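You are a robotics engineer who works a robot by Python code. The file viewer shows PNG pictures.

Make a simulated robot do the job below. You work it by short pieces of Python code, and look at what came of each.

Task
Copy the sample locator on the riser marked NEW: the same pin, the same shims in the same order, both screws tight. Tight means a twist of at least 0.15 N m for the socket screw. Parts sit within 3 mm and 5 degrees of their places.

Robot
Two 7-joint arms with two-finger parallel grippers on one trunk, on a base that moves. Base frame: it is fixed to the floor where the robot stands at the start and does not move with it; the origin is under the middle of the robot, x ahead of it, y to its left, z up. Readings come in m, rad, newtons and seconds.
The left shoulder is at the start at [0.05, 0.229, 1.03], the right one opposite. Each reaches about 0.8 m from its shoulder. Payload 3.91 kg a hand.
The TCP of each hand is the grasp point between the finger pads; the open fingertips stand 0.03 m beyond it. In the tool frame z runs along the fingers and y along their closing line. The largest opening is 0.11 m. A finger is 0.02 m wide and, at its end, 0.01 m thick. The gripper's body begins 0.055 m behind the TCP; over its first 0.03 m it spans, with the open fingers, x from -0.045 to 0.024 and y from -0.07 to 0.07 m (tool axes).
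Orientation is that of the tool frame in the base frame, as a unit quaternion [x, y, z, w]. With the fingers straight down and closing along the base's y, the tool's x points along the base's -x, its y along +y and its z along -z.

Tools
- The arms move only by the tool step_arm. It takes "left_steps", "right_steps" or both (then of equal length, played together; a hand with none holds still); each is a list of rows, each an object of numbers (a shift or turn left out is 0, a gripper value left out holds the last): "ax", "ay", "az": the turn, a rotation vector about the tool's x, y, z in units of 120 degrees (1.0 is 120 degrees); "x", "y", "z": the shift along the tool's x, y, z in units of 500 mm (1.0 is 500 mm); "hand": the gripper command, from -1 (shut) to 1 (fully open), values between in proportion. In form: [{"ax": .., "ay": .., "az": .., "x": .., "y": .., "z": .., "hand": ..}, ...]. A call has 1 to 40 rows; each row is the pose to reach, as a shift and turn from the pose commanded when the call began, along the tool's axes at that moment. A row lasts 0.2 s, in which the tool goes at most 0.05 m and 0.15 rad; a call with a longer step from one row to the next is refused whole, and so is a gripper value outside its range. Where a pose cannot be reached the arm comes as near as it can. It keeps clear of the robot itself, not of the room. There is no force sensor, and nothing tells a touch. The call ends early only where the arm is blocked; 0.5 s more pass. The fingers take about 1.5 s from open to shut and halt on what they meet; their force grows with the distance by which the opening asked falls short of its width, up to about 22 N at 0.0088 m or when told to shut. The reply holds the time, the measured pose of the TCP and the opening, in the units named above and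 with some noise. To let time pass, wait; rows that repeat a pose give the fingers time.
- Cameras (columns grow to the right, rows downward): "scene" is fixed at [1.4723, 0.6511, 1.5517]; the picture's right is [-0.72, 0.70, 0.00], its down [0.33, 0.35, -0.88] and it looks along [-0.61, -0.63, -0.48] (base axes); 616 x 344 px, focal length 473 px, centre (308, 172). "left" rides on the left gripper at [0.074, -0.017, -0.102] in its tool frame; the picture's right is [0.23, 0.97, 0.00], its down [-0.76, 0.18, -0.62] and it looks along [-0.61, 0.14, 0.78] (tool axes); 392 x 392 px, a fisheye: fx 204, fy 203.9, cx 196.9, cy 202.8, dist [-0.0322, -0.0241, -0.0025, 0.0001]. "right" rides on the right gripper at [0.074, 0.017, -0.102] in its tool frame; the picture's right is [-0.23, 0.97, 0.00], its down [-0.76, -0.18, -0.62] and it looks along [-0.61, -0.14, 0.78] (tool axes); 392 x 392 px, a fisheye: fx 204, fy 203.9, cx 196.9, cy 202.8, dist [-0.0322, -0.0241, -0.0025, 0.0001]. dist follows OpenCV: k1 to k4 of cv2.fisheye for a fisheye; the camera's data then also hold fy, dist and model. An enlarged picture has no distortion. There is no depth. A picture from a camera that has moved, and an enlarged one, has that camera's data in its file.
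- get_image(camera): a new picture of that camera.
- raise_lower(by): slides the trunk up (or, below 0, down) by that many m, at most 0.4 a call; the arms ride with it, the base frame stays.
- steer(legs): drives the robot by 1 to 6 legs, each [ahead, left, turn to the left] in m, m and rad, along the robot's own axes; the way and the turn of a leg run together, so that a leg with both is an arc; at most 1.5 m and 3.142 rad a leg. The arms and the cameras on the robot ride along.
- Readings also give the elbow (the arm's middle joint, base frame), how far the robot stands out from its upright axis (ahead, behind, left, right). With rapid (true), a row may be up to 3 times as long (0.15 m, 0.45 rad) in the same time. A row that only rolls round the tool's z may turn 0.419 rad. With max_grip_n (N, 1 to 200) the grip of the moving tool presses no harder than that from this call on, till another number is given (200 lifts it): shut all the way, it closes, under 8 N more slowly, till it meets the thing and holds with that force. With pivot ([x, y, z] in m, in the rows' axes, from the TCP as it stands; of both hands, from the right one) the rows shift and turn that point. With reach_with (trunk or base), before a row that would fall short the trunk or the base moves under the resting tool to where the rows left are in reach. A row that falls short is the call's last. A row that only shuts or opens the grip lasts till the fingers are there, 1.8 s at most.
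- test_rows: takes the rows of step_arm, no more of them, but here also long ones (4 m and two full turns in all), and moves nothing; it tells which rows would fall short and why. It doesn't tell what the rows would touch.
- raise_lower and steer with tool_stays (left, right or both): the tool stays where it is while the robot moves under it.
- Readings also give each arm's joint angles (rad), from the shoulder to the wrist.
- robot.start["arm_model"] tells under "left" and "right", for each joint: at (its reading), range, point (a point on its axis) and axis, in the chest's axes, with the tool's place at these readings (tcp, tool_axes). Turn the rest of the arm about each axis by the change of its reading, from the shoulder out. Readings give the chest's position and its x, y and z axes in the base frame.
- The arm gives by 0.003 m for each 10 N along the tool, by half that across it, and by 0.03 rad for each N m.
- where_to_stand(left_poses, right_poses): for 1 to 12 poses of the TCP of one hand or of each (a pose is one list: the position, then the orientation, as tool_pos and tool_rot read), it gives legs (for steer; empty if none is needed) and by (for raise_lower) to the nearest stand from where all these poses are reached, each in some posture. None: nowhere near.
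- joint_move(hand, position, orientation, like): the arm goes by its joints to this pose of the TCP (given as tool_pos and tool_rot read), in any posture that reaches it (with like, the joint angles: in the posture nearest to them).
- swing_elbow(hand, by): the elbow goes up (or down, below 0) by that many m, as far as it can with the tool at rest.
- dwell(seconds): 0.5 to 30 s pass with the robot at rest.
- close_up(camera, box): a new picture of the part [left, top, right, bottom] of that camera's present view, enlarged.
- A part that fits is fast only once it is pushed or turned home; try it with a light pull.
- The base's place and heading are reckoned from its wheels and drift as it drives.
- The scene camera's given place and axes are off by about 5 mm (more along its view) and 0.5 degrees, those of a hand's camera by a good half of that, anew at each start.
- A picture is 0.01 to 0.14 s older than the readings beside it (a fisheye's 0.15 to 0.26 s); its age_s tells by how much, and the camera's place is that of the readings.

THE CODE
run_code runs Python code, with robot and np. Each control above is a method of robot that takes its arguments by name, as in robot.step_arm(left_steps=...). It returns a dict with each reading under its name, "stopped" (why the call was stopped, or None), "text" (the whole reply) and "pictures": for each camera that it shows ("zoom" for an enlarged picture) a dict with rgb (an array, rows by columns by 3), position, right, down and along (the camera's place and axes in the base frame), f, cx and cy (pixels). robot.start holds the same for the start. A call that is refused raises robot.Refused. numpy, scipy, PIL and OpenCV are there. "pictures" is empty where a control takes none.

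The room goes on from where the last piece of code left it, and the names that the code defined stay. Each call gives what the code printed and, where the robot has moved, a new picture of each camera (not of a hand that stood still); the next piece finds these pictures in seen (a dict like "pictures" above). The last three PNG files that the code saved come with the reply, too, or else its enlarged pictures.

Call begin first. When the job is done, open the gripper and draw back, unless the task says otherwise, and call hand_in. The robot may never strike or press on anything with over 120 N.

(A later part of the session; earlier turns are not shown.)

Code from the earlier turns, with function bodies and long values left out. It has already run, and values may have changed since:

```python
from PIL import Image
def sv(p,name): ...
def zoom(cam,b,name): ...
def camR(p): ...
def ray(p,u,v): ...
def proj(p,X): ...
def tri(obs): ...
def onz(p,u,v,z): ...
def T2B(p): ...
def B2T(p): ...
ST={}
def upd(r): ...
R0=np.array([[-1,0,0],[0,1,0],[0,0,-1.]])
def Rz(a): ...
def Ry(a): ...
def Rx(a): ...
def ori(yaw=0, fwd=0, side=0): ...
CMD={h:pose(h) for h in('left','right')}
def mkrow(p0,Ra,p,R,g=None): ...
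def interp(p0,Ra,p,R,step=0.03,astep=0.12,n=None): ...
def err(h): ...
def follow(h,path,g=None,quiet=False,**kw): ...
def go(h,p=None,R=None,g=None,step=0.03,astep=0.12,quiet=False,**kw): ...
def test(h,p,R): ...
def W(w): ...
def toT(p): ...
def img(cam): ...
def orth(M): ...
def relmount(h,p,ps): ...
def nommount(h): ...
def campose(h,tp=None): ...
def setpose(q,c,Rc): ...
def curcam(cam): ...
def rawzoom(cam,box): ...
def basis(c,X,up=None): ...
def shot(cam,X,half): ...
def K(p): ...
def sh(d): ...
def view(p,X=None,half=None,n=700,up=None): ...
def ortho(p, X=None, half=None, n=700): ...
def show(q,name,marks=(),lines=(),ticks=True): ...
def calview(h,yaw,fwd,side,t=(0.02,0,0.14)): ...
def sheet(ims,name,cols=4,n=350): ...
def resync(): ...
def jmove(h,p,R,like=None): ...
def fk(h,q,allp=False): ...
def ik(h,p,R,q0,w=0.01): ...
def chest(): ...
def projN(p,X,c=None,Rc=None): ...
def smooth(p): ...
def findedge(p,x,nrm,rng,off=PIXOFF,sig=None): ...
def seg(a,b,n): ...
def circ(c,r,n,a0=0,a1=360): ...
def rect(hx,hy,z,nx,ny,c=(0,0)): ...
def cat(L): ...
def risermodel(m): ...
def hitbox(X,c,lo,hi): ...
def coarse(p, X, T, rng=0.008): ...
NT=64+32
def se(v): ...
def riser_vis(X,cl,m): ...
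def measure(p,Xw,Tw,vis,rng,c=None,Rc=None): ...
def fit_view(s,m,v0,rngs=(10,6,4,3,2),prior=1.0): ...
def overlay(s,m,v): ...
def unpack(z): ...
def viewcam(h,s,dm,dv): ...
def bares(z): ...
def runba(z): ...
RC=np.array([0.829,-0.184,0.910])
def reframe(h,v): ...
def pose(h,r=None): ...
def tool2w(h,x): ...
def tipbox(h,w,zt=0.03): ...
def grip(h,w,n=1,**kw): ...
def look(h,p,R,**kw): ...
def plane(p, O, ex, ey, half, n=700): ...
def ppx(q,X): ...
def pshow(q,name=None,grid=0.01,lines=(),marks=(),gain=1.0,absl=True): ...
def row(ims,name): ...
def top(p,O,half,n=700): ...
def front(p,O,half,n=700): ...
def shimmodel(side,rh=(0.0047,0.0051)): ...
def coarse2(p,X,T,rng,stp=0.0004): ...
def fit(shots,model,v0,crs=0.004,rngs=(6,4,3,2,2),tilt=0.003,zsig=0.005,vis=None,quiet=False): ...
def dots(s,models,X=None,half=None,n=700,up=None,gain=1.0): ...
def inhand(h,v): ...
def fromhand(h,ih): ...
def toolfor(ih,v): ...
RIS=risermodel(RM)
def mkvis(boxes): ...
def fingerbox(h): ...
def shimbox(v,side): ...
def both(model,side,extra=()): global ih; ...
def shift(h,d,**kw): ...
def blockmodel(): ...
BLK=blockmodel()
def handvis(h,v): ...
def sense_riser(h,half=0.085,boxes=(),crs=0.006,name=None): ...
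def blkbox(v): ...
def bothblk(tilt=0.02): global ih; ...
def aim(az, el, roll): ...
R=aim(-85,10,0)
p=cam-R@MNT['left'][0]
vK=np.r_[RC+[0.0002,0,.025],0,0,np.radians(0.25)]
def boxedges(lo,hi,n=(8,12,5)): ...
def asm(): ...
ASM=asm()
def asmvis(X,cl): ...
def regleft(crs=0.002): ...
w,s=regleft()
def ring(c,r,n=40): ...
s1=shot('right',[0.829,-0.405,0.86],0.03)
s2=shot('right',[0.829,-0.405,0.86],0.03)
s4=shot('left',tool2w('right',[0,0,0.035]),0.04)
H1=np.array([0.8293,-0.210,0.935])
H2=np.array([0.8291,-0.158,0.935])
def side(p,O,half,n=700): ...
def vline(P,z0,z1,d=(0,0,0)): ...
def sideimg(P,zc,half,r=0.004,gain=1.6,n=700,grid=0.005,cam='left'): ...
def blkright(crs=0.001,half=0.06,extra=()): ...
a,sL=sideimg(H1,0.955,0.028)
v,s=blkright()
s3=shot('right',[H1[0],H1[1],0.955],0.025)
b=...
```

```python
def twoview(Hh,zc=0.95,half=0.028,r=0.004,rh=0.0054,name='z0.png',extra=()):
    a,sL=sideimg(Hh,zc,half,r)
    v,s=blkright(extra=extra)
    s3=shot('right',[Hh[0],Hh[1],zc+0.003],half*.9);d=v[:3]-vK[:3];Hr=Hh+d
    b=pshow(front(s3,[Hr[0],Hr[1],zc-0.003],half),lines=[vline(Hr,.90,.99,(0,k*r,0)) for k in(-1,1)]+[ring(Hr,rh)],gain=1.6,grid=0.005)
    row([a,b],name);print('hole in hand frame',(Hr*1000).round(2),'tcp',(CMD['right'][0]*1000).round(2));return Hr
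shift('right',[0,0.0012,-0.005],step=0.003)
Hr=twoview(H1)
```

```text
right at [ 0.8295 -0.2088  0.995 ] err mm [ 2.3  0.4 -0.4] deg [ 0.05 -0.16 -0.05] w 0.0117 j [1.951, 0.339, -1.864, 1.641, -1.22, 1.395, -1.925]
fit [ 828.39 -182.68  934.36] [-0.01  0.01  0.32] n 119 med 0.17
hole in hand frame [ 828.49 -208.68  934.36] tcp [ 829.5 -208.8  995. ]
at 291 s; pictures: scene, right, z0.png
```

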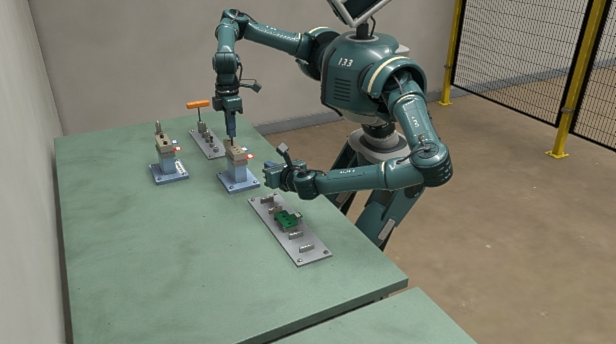

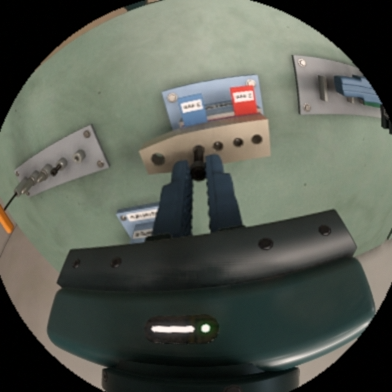

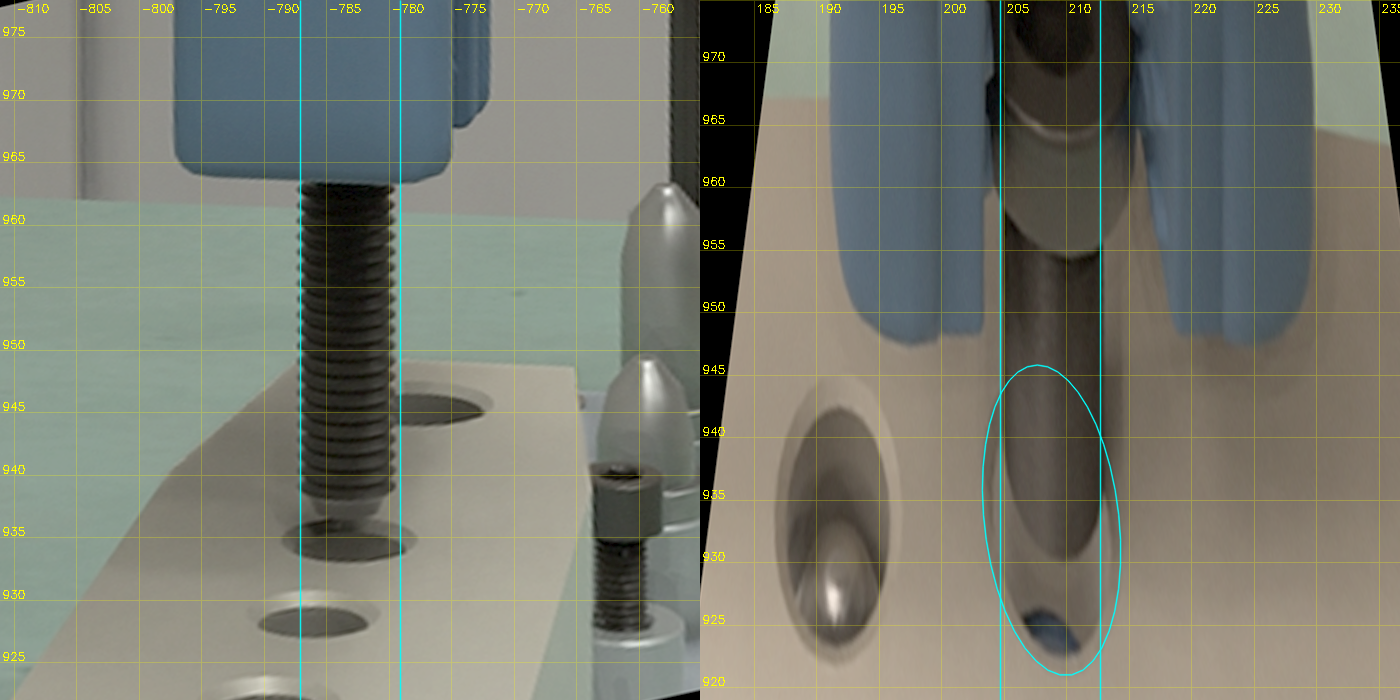

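```python
shift('right',[-0.0003,0.0001,-0.012],step=0.002)
Hr=twoview(H1)
shift('right',[0,0,-0.012],step=0.002)
Hr=twoview(H1,name='z1.png')
```

```text
right at [ 0.8292 -0.2087  0.983 ] err mm [3.1 1.8 0.5] deg [ 0.16 -0.14 -0.05] w 0.0117 j [1.932, 0.337, -1.874, 1.648, -1.241, 1.375, -1.918]
fit [ 828.51 -182.88  934.37] [-0.    0.01  0.33] n 114 med 0.14
hole in hand frame [ 828.61 -208.88  934.37] tcp [ 829.2 -208.7  983. ]
right at [ 0.8292 -0.2087  0.971 ] err mm [-0.1  2.2 -0.1] deg [ 0.16 -0.14 -0.05] w 0.0117 j [1.913, 0.337, -1.885, 1.656, -1.262, 1.354, -1.908]
fit [ 829.07 -183.07  934.48] [-0.    0.02  0.31] n 111 med 0.11
hole in hand frame [ 829.17 -209.07  934.48] tcp [ 829.2 -208.7  971. ]
at 296 s; pictures: scene, right, z0.png, z1.png
```

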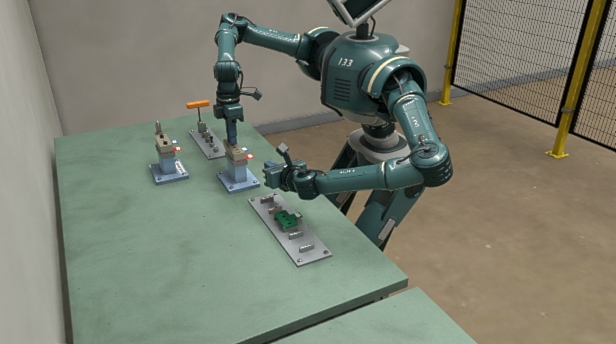

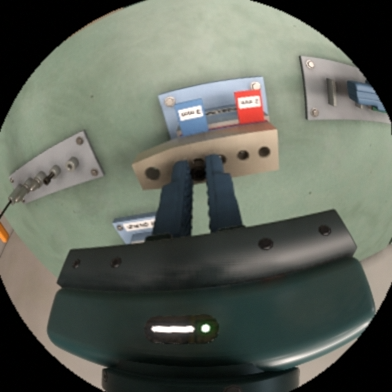

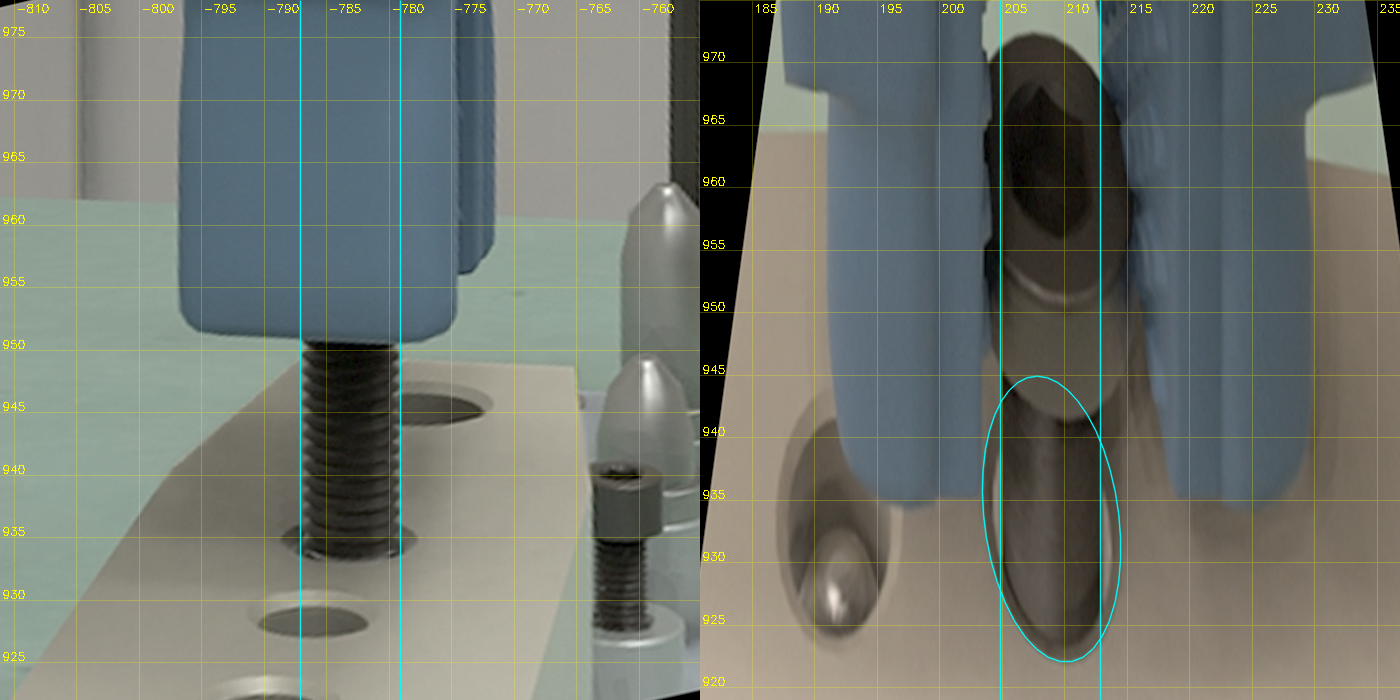

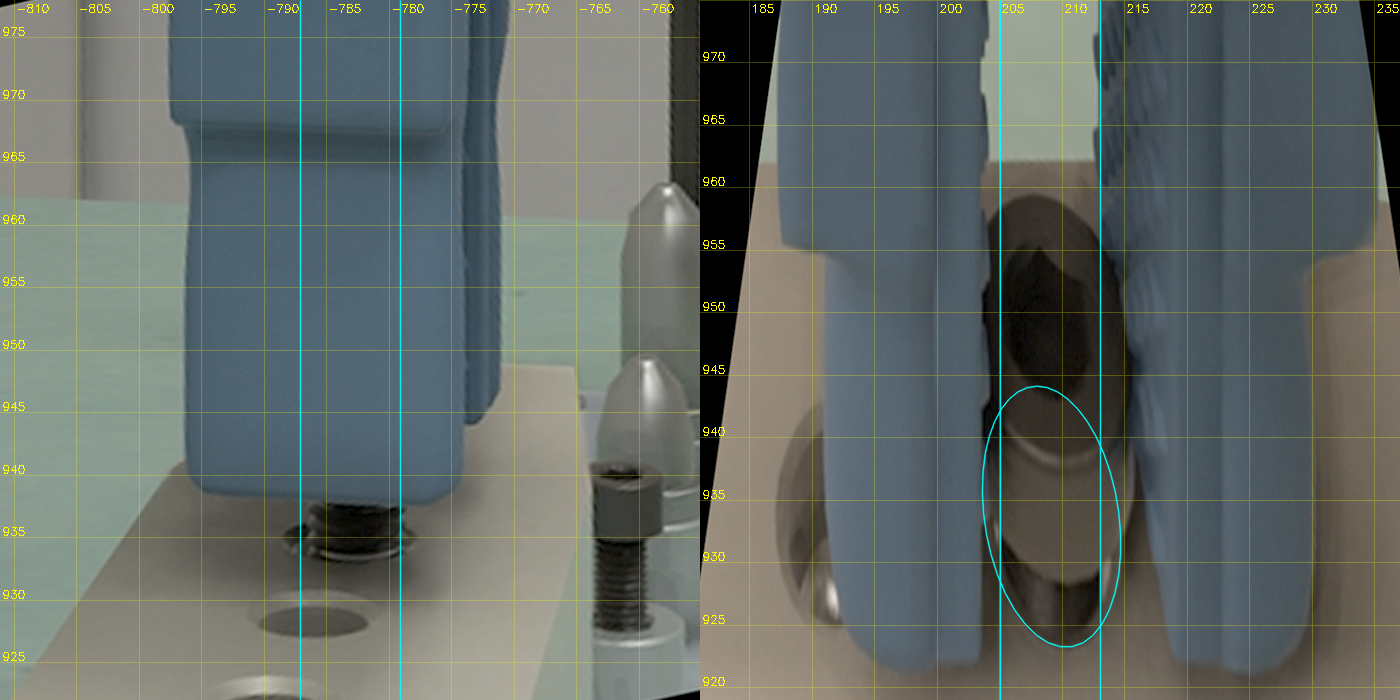

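```python
shift('right',[0.0003,0.0,-0.003],step=0.001)
grip('right',0.026)
shift('right',[0,0,0.022],step=0.006)
Hr=twoview(H1,zc=0.945,half=0.02,r=0.0065)
```

```text
right at [ 0.8295 -0.2087  0.968 ] err mm [ 2.4  2.  -0.8] deg [ 0.15 -0.03 -0.05] w 0.0117 j [1.906, 0.337, -1.888, 1.656, -1.265, 1.349, -1.908]
right width 0.026
right at [ 0.8295 -0.2087  0.99  ] err mm [1.6 2.  0.3] deg [ 0.16 -0.14 -0.05] w 0.026 j [1.937, 0.34, -1.859, 1.648, -1.236, 1.393, -1.918]
fit [ 828.93 -182.56  934.53] [-0.    0.    0.35] n 102 med 0.09
hole in hand frame [ 829.03 -208.56  934.53] tcp [ 829.5 -208.7  990. ]
at 300 s; pictures: scene, right, z0.png
```

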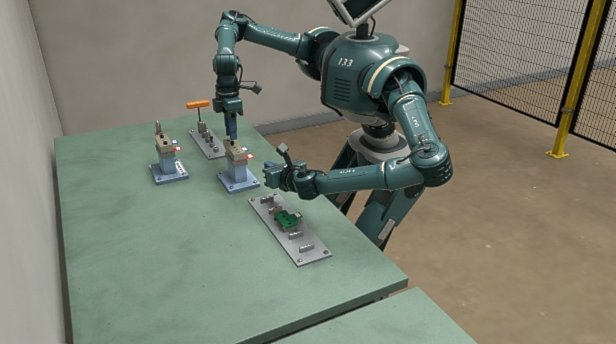

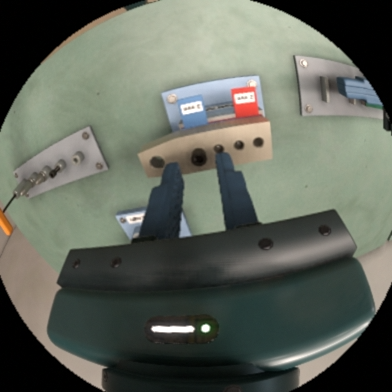

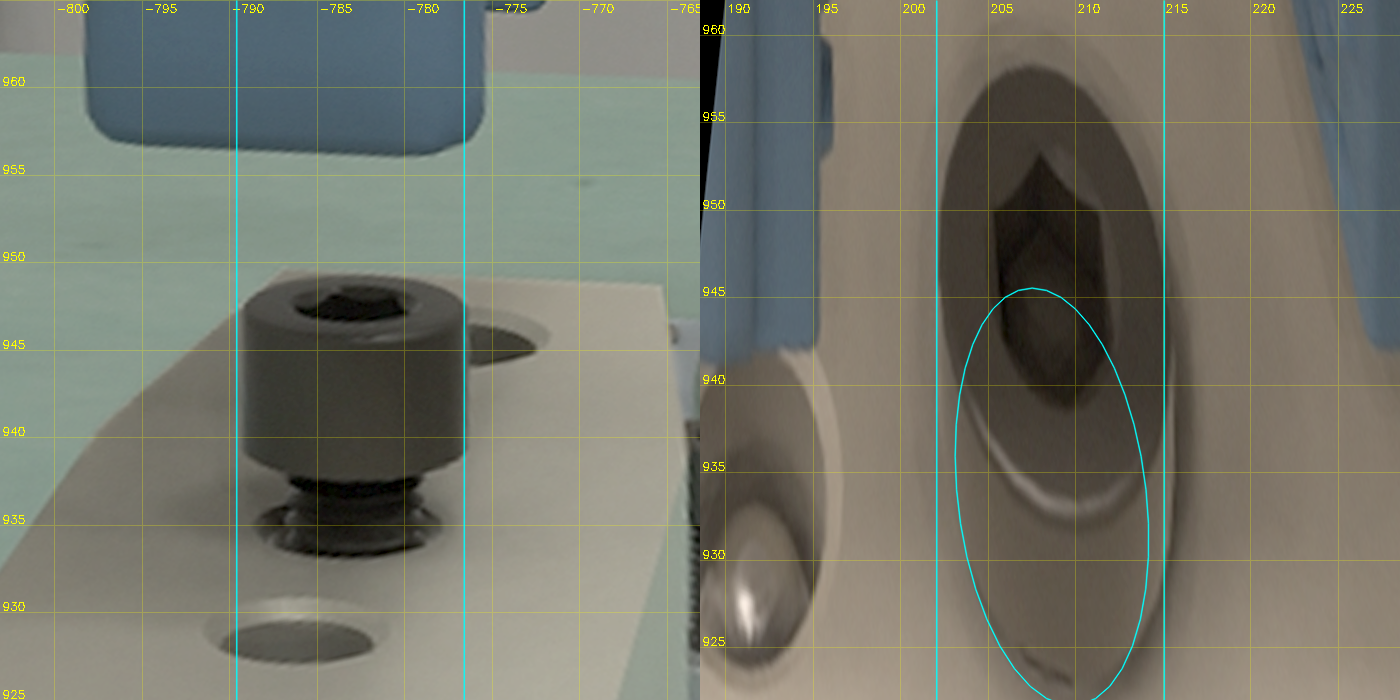

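```python
go('right',[0.8295,-0.2087,1.02],step=0.015)
go('right',[0.8287,-0.450,1.02],g=W(0.025))
look('right',[0.8287,-0.450,0.905],ori(0),step=0.015)
s1=shot('right',[0.829,-0.45,0.86],0.03)
pshow(top(s1,[0.829,-0.45,0.8645],0.025),'z0.png',lines=[ring([0.8287,-0.450,0.8645],0.0065)],gain=1.6,grid=0.005)
```

```text
right at [ 0.8295 -0.2087  1.02  ] err mm [1.3 1.5 0.5] deg [ 0.15 -0.03 -0.05] w 0.026 j [1.993, 0.339, -1.836, 1.623, -1.178, 1.44, -1.939]
right at [ 0.8287 -0.45    1.02  ] err mm [1.5 2.2 0.1] deg [ 0.16 -0.14 -0.05] w 0.026 j [2.049, 0.986, -1.92, 1.796, -1.306, 1.566, -2.381]
right at [ 0.8287 -0.45    0.905 ] err mm [ 2.3 -0.4 -0.6] deg [ 0.03 -0.04 -0.05] w 0.026 j [1.841, 0.986, -2.018, 1.827, -1.478, 1.323, -2.347]
at 305 s; pictures: scene, right, z0.png
```

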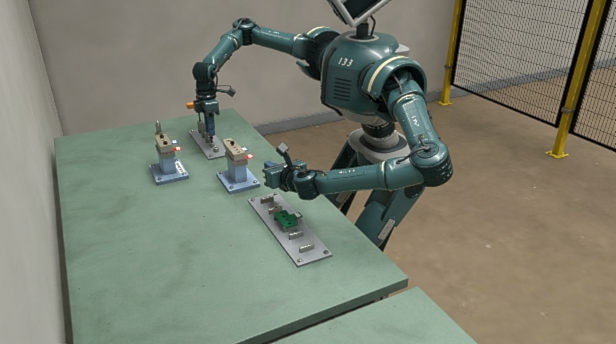

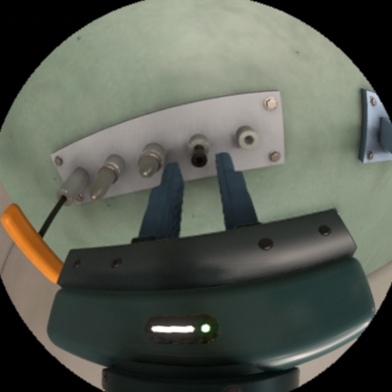

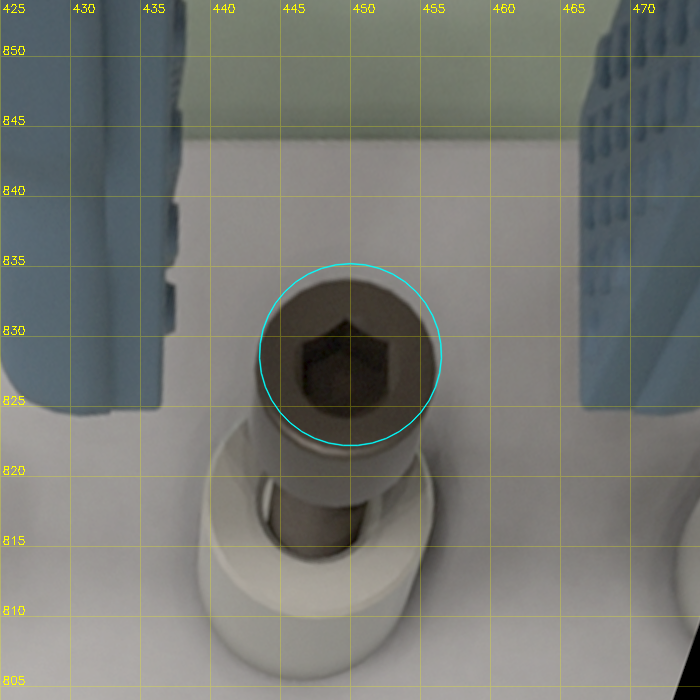

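```python
look('right',[0.8281,-0.4497,0.8855],ori(0),step=0.006)
grip('right',0.0,max_grip_n=200);upd(robot.dwell(seconds=0.5))
shift('right',[0,0,0.032],step=0.004)
go('right',[0.8281,-0.4497,1.025],step=0.02)
go('right',[0.8291,-0.157,1.025],step=0.025)
look('right',[0.8291,-0.157,0.997],ori(0),step=0.008)
ex1=[((0.82,-0.218,0.935),(0.838,-0.202,0.95))]
Hr=twoview(H2,extra=ex1)
```

```text
right at [ 0.8281 -0.4497  0.8855] err mm [ 0.6  2.2 -0.4] deg [ 0.03 -0.04 -0.05] w 0.026 j [1.81, 0.976, -2.049, 1.822, -1.508, 1.269, -2.339]
right width 0.0119
right at [ 0.8281 -0.4497  0.9175] err mm [1.4 1.1 0.4] deg [ 0.16 -0.14 -0.05] w 0.0118 j [1.864, 0.99, -2.012, 1.833, -1.464, 1.342, -2.349]
right at [ 0.8281 -0.4497  1.025 ] err mm [1.6 0.1 0.7] deg [ 0.03 -0.04 -0.05] w 0.0118 j [2.053, 0.984, -1.911, 1.794, -1.302, 1.58, -2.379]
right at [ 0.8291 -0.157   1.025 ] err mm [2.9 0.7 0.8] deg [ 0.03 -0.04 -0.05] w 0.0118 j [1.972, 0.185, -1.803, 1.499, -1.166, 1.456, -1.899]
right at [ 0.8291 -0.157   0.997 ] err mm [ 2.1  1.9 -0.4] deg [ 0.16 -0.14 -0.05] w 0.0118 j [1.927, 0.187, -1.829, 1.524, -1.208, 1.408, -1.883]
fit [ 828.41 -182.33  934.57] [-0.02  0.03  0.31] n 112 med 0.18
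hole in hand frame [ 828.31 -156.33  934.57] tcp [ 829.1 -157.   997. ]
at 317 s; pictures: scene, right, z0.png
```

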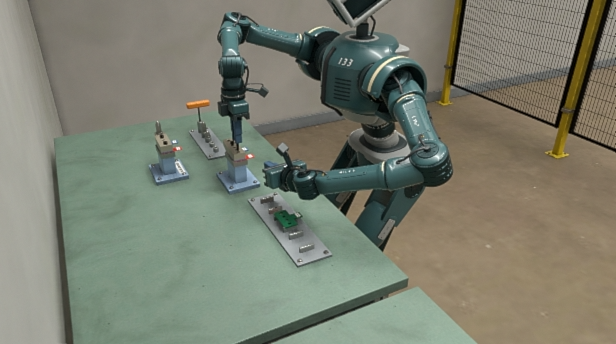

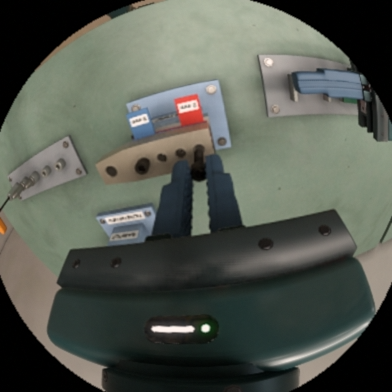

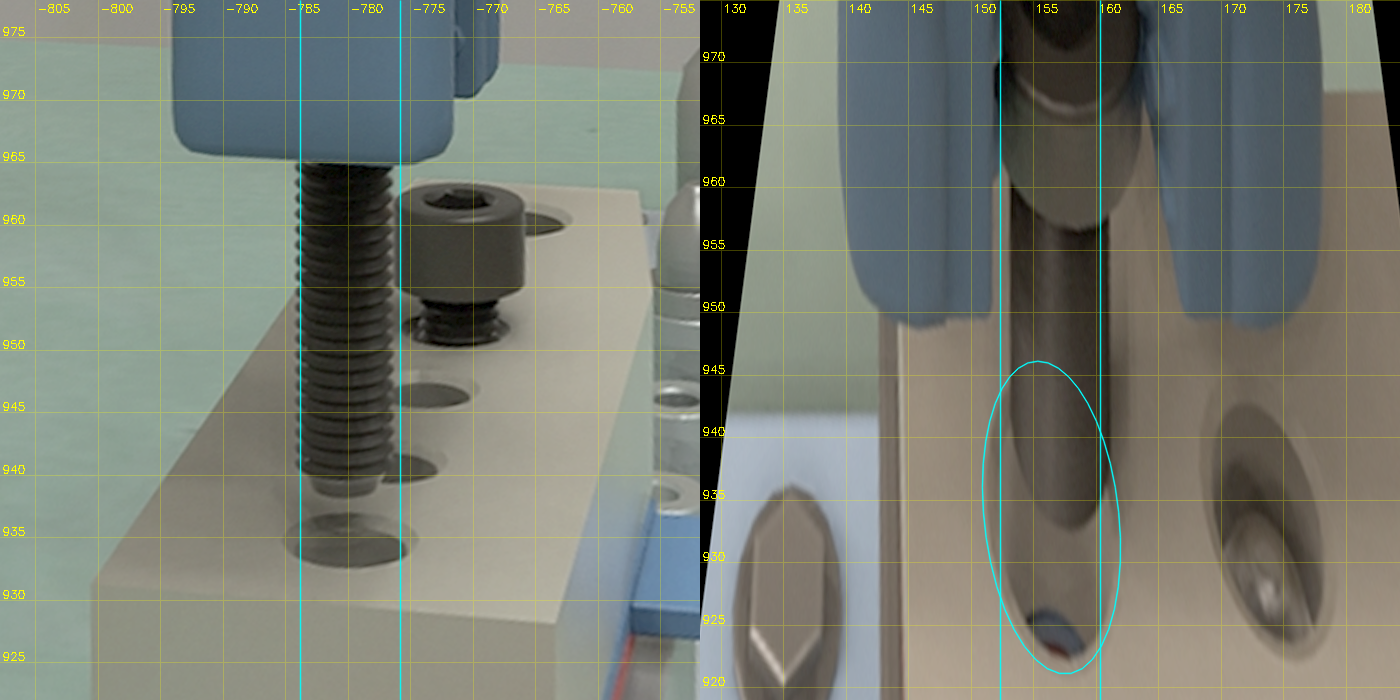

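```python
shift('right',[-0.0005,0.0006,-0.002],step=0.002)
shift('right',[0,0,-0.012],step=0.002)
Hr=twoview(H2,extra=ex1)
shift('right',[0,0,-0.012],step=0.002)
Hr=twoview(H2,extra=ex1,name='z1.png')
```

```text
right at [ 0.8286 -0.1564  0.995 ] err mm [1.9 1.6 0.4] deg [ 0.05 -0.16 -0.05] w 0.0118 j [1.939, 0.18, -1.848, 1.524, -1.194, 1.393, -1.887]
right at [ 0.8286 -0.1564  0.983 ] err mm [ 1.4  1.9 -0. ] deg [ 0.05 -0.16 -0.05] w 0.0118 j [1.922, 0.18, -1.861, 1.532, -1.211, 1.372, -1.878]
fit [ 828.63 -182.39  934.75] [-0.01  0.03  0.25] n 96 med 0.19
hole in hand frame [ 828.53 -156.39  934.75] tcp [ 828.6 -156.4  983. ]
right at [ 0.8286 -0.1564  0.971 ] err mm [ 2.2  1.2 -0. ] deg [ 0.03 -0.04 -0.05] w 0.0118 j [1.901, 0.18, -1.873, 1.538, -1.232, 1.353, -1.873]
fit [ 828.73 -182.42  934.79] [-0.02  0.03  0.3 ] n 88 med 0.15
hole in hand frame [ 828.63 -156.42  934.79] tcp [ 828.6 -156.4  971. ]
at 323 s; pictures: scene, right, z0.png, z1.png
```

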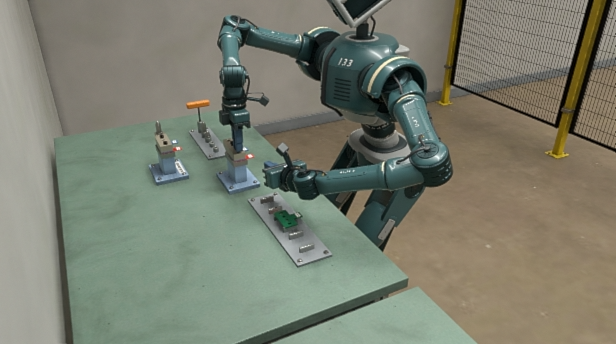

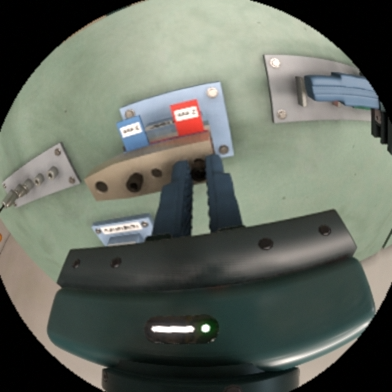

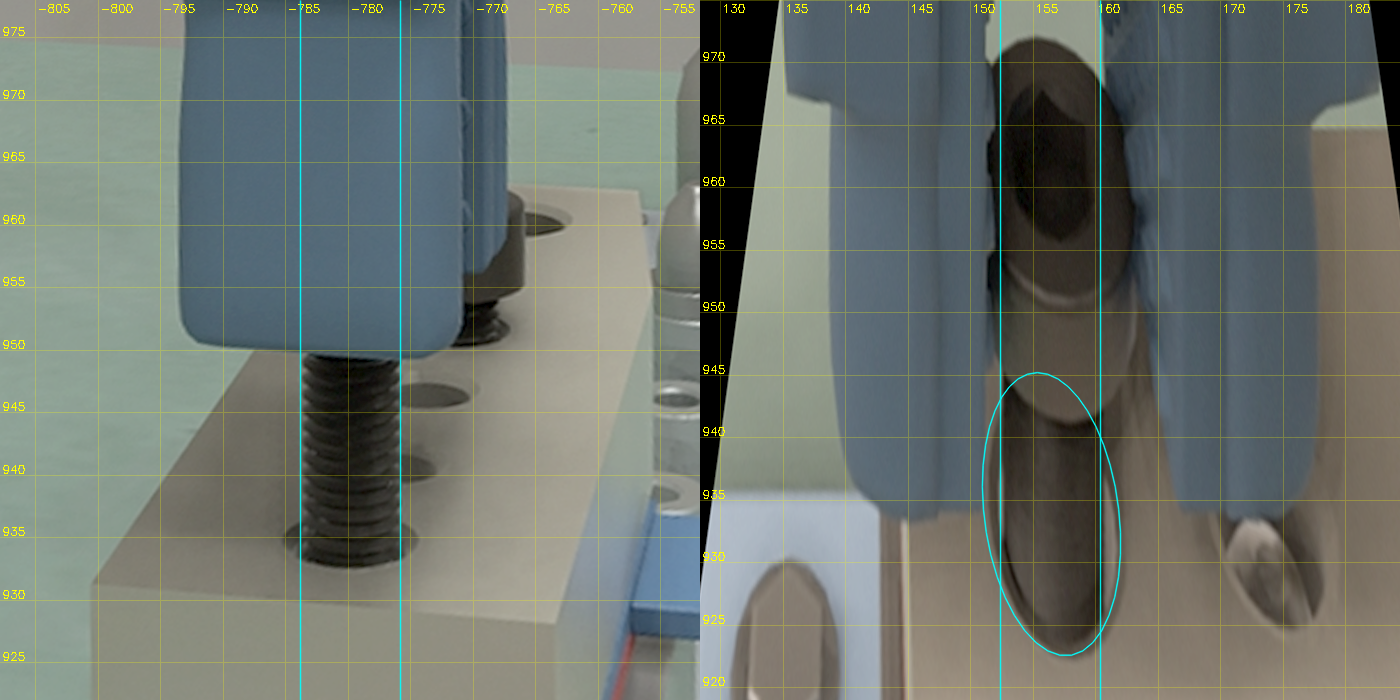

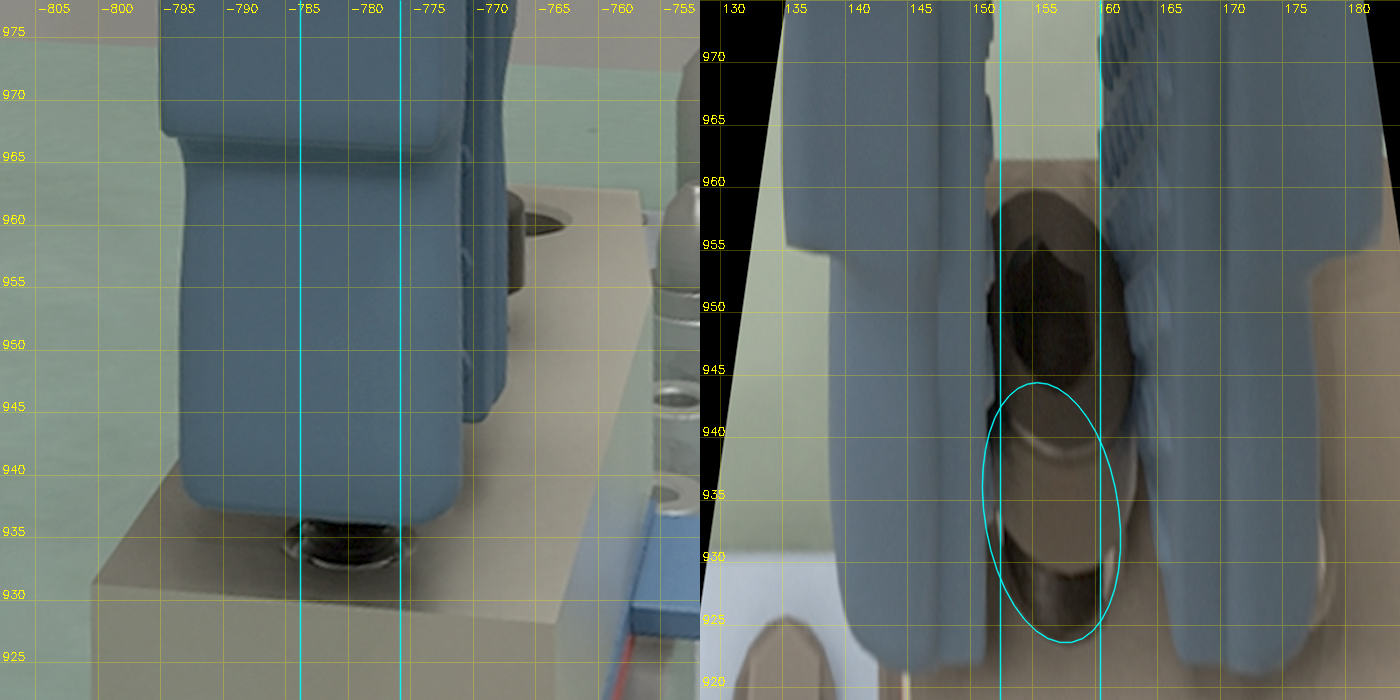

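```python
def curyaw(h):
    M=CMD[h][1]@R0.T;return np.degrees(np.arctan2(M[1,0],M[0,0]))
def turn(h,deg,dz=0.0,centre=None,stepdeg=12,quiet=False,**kw):
    # deg<0 is clockwise seen from above; about the vertical through centre
    p0,Ra=CMD[h];c=p0.copy() if centre is None else np.array([centre[0],centre[1],p0[2]])
    n=int(np.ceil(abs(deg)/stepdeg));path=[]
    for i in range(1,n+1):
        Q=Rz(deg*i/n);path.append((c+Q@(p0-c)+[0,0,dz*i/n],Q@Ra))
    return follow(h,path,quiet=quiet,**kw)
shift('right',[0,0,-0.003],step=0.001)
turn('right',-240,-0.0008,stepdeg=8)
grip('right',0.026)
shift('right',[0,0,0.022],step=0.006)
turn('right',240,stepdeg=20);upd(robot.dwell(seconds=0.5))
Hr=twoview(H2,zc=0.945,half=0.02,r=0.0065,extra=ex1)
```

```text
right at [ 0.8286 -0.1564  0.968 ] err mm [2.3 1.1 0.5] deg [ 0.03 -0.04 -0.05] w 0.0118 j [1.897, 0.18, -1.876, 1.539, -1.236, 1.347, -1.871]
right at [ 0.8286 -0.1564  0.9672] err mm [ 1.7  2.1 -1.4] deg [-0.01 -0.15 -0.05] w 0.0118 j [2.197, 0.007, -2.281, 1.539, -0.796, 1.04, 2.115]
right width 0.0258
right at [ 0.8286 -0.1564  0.9892] err mm [ 1.1  1.3 -0. ] deg [-0.12 -0.11  0.02] w 0.0258 j [2.231, 0.019, -2.258, 1.529, -0.775, 1.087, 2.103]
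right at [ 0.8286 -0.1564  0.9892] err mm [1.4 1.2 0.1] deg [-0.31 -0.09  0.08] w 0.0258 j [1.847, 0.195, -1.749, 1.524, -1.293, 1.471, -1.859]
fit [ 828.64 -181.86  934.86] [-0.01  0.02  0.17] n 99 med 0.14
hole in hand frame [ 828.54 -155.86  934.86] tcp [ 828.6 -156.4  989.2]
at 336 s; pictures: scene, right, z0.png
```

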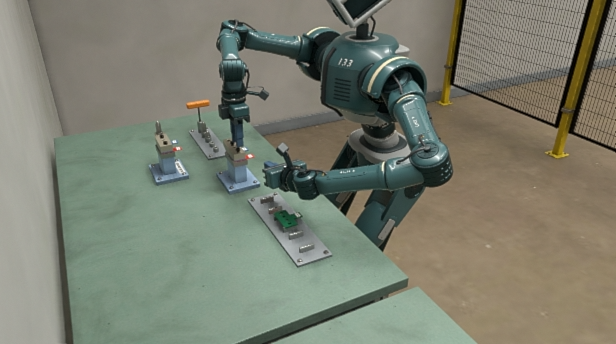

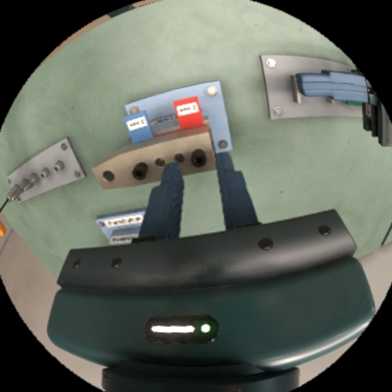

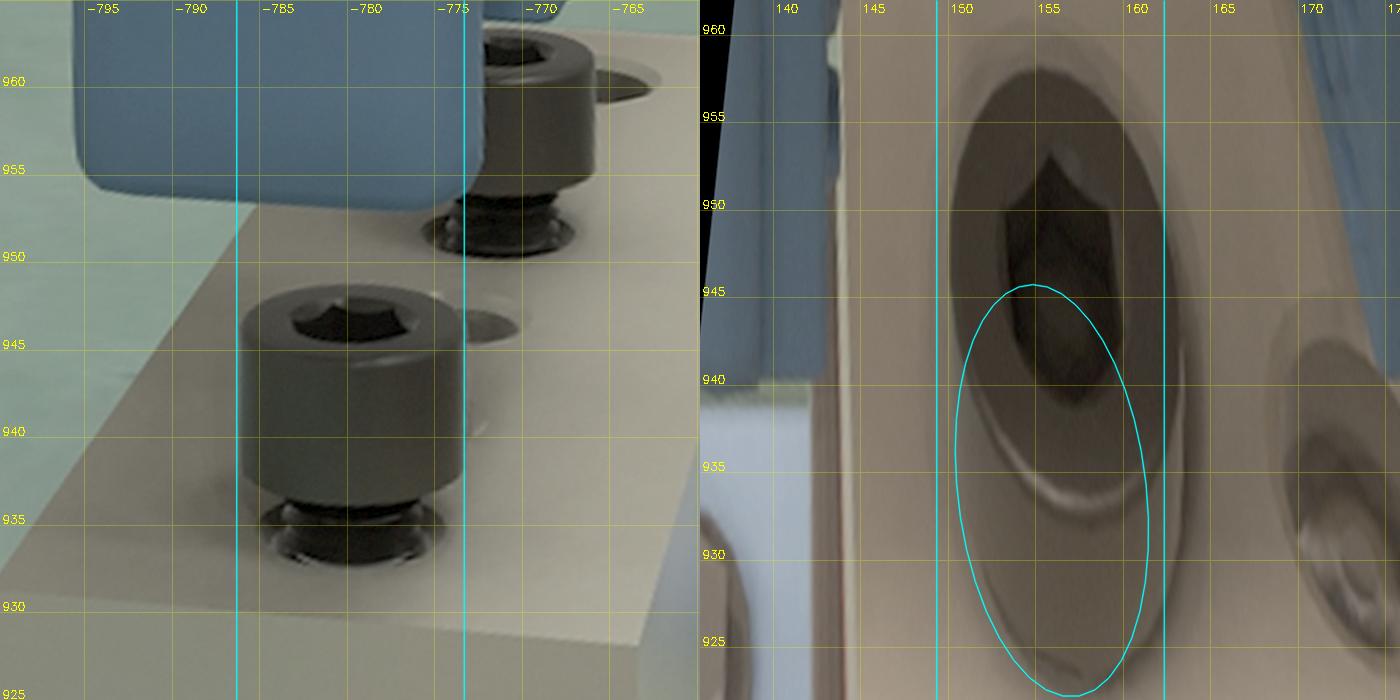

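```python
def headz(Hh,zc=0.943):
    a,s=sideimg(Hh,zc,0.014,0.0065,n=460,grid=0.002);return a
def stroke(c,z0,y0=40,deg=-310,pitch=0.00125):
    # open fingers are above the head, hand at any yaw in the working range
    global YAW
    turn('right',y0-YAW,stepdeg=20,quiet=True);YAW=y0
    go('right',[c[0],c[1],z0],step=0.006,quiet=True)
    grip('right',0.0,max_grip_n=200)
    turn('right',deg,deg/360*pitch,stepdeg=10);YAW+=deg
    w=ST['right_grip_width']
    grip('right',0.026)
    go('right',[c[0],c[1],0.992],step=0.008,quiet=True);upd(robot.dwell(seconds=0.5))
YAW=0
C2=(0.8286,-0.1562);C1=(0.8290,-0.2086)
ims=[headz(H2)]
for z0 in(0.970,0.969):
    stroke(C2,z0);ims.append(headz(H2))
row(ims,'z0.png')
```

```text
right width 0.012
right at [ 0.8286 -0.1562  0.9689] err mm [2.  0.7 0.2] deg [ 0.08  0.21 -0.21] w 0.012 j [2.213, -0.007, -2.304, 1.534, -0.761, 1.03, 2.621]
right width 0.0263
right width 0.0115
right at [ 0.8286 -0.1562  0.9679] err mm [ 1.9  0.5 -0.6] deg [-0.04 -0.13 -0.37] w 0.0115 j [2.155, 0.045, -2.217, 1.539, -0.88, 1.089, 2.69]
right width 0.0255
at 362 s; pictures: scene, right, z0.png
```

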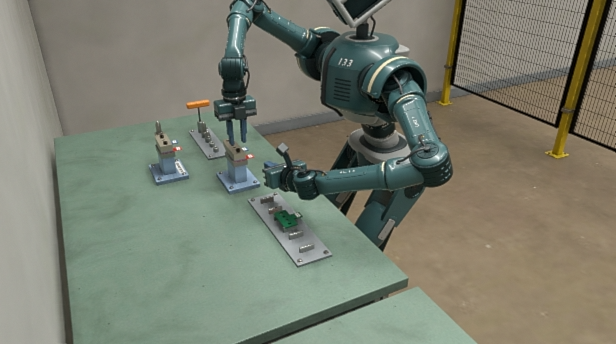

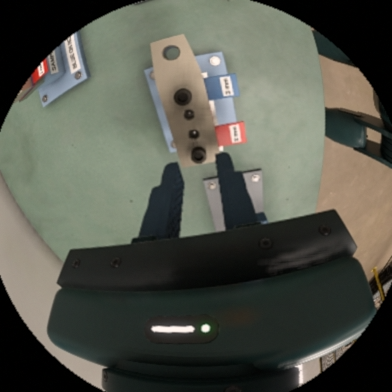

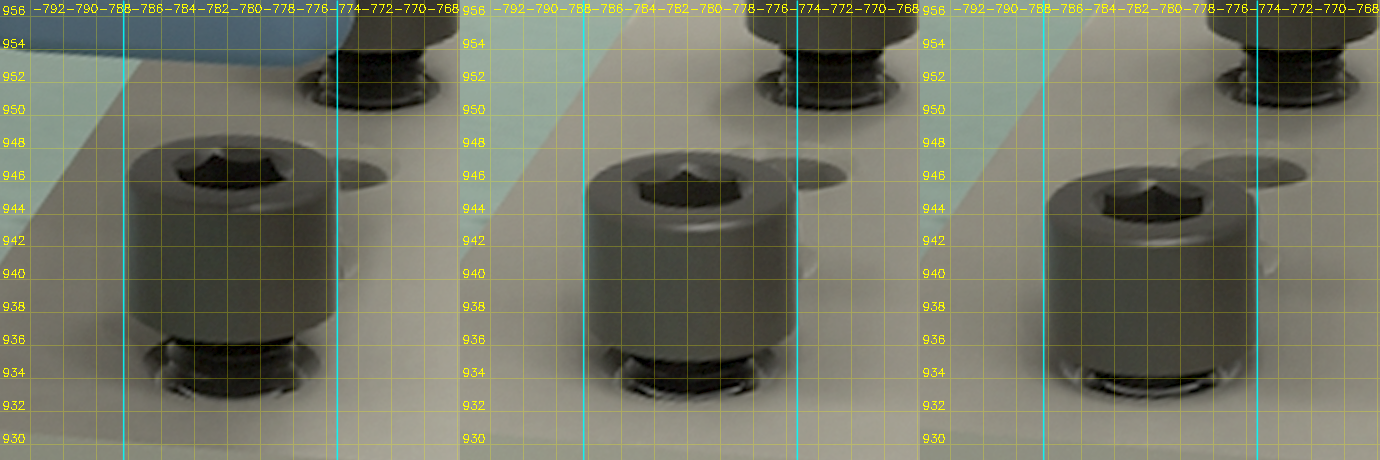

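```python
stroke(C2,0.968);ims=[headz(H2)]
turn('right',40-YAW,stepdeg=20,quiet=True);YAW=40
go('right',[C1[0],C1[1],0.992],step=0.015);ims.append(headz(H1))
go('right',[C1[0],C1[1],0.9715],step=0.006)
grip('right',0.0,max_grip_n=200)
shift('right',[0,0,-0.0007])
turn('right',-310,-0.0011,stepdeg=10);YAW-=310
grip('right',0.026);go('right',[C1[0],C1[1],0.992],step=0.008,quiet=True);upd(robot.dwell(seconds=0.5))
ims.append(headz(H1))
row(ims,'z0.png')
```

```text
right width 0.0109
right at [ 0.8286 -0.1562  0.9669] err mm [ 0.4  1.4 -0.3] deg [-0.08  0.19 -0.37] w 0.0107 j [2.084, 0.087, -2.128, 1.532, -0.983, 1.157, 2.742]
right width 0.0256
right at [ 0.829  -0.2086  0.992 ] err mm [ 1.   0.1 -0. ] deg [ 0.03 -0.04 -0.06] w 0.0256 j [1.744, 0.372, -1.607, 1.646, -1.407, 1.587, -2.571]
right at [ 0.829  -0.2086  0.9715] err mm [0.7 2.  0.1] deg [-0.28  0.05 -0.06] w 0.0256 j [1.71, 0.372, -1.628, 1.656, -1.442, 1.557, -2.566]
right width 0.0121
right at [ 0.829  -0.2086  0.9708] err mm [0.7 2.1 0.8] deg [-0.18  0.1  -0.06] w 0.0121 j [1.71, 0.372, -1.628, 1.655, -1.44, 1.557, -2.567]
right at [ 0.829  -0.2086  0.9697] err mm [0.2 1.2 0.3] deg [-0.27  0.32 -0.21] w 0.012 j [2.004, 0.297, -2.005, 1.649, -1.159, 1.271, 2.768]
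right width 0.026
at 393 s; pictures: scene, right, z0.png
```

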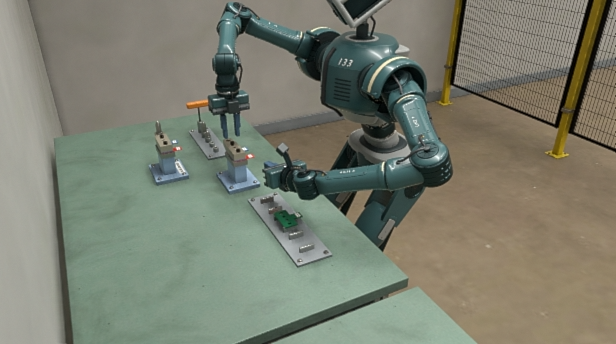

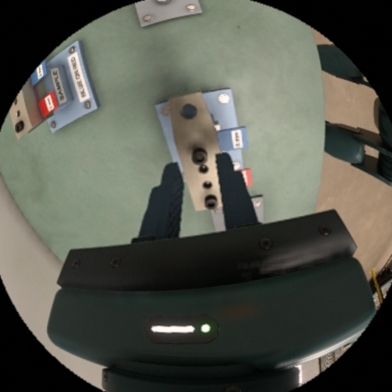

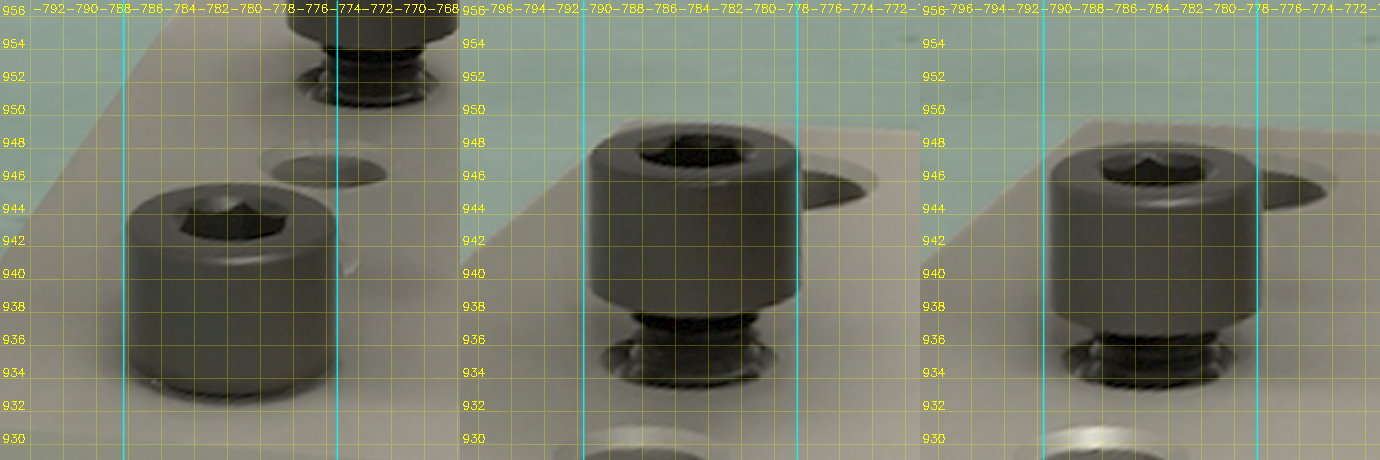

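```python
ims=[]
for z0,dg in((0.970,-310),(0.969,-310),(0.968,-260)):
    stroke(C1,z0,deg=dg);ims.append(headz(H1))
row(ims,'z0.png')
turn('right',0-YAW,stepdeg=20);YAW=0
look('right',[0.86,-0.184,1.01],ori(0),step=0.015)
s=shot('right',[0.829,-0.184,0.943],0.04)
pshow(top(s,[0.829,-0.183,0.9435],0.04,900),'z1.png',gain=2.0,grid=0.005)
```

```text
right width 0.011
right at [ 0.829  -0.2086  0.9689] err mm [1.1 1.3 0.8] deg [ 0.03 -0.04 -0.05] w 0.011 j [1.911, 0.333, -1.897, 1.655, -1.258, 1.346, 2.801]
right width 0.0257
right width 0.0112
right at [ 0.829  -0.2086  0.9679] err mm [0.9 1.2 0.6] deg [ 0.01  0.12 -0.21] w 0.011 j [1.834, 0.356, -1.794, 1.655, -1.328, 1.426, 2.824]
right width 0.0257
right width 0.0111
right at [ 0.829  -0.2086  0.9671] err mm [1.2 1.9 0.3] deg [ 0.05  0.07 -0.35] w 0.0106 j [1.733, 0.372, -1.662, 1.656, -1.422, 1.525, 1.976]
right width 0.0258
right at [ 0.829  -0.2086  0.992 ] err mm [ 1.7  1.1 -0.8] deg [0.24 0.1  0.19] w 0.0258 j [1.655, 0.368, -1.492, 1.641, -1.482, 1.674, -1.866]
right at [ 0.86  -0.184  1.01 ] err mm [ 1.7  1.3 -0.4] deg [-0.    0.18 -0.05] w 0.0258 j [1.682, 0.25, -1.482, 1.433, -1.475, 1.702, -1.948]
at 439 s; pictures: scene, right, z0.png, z1.png
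```

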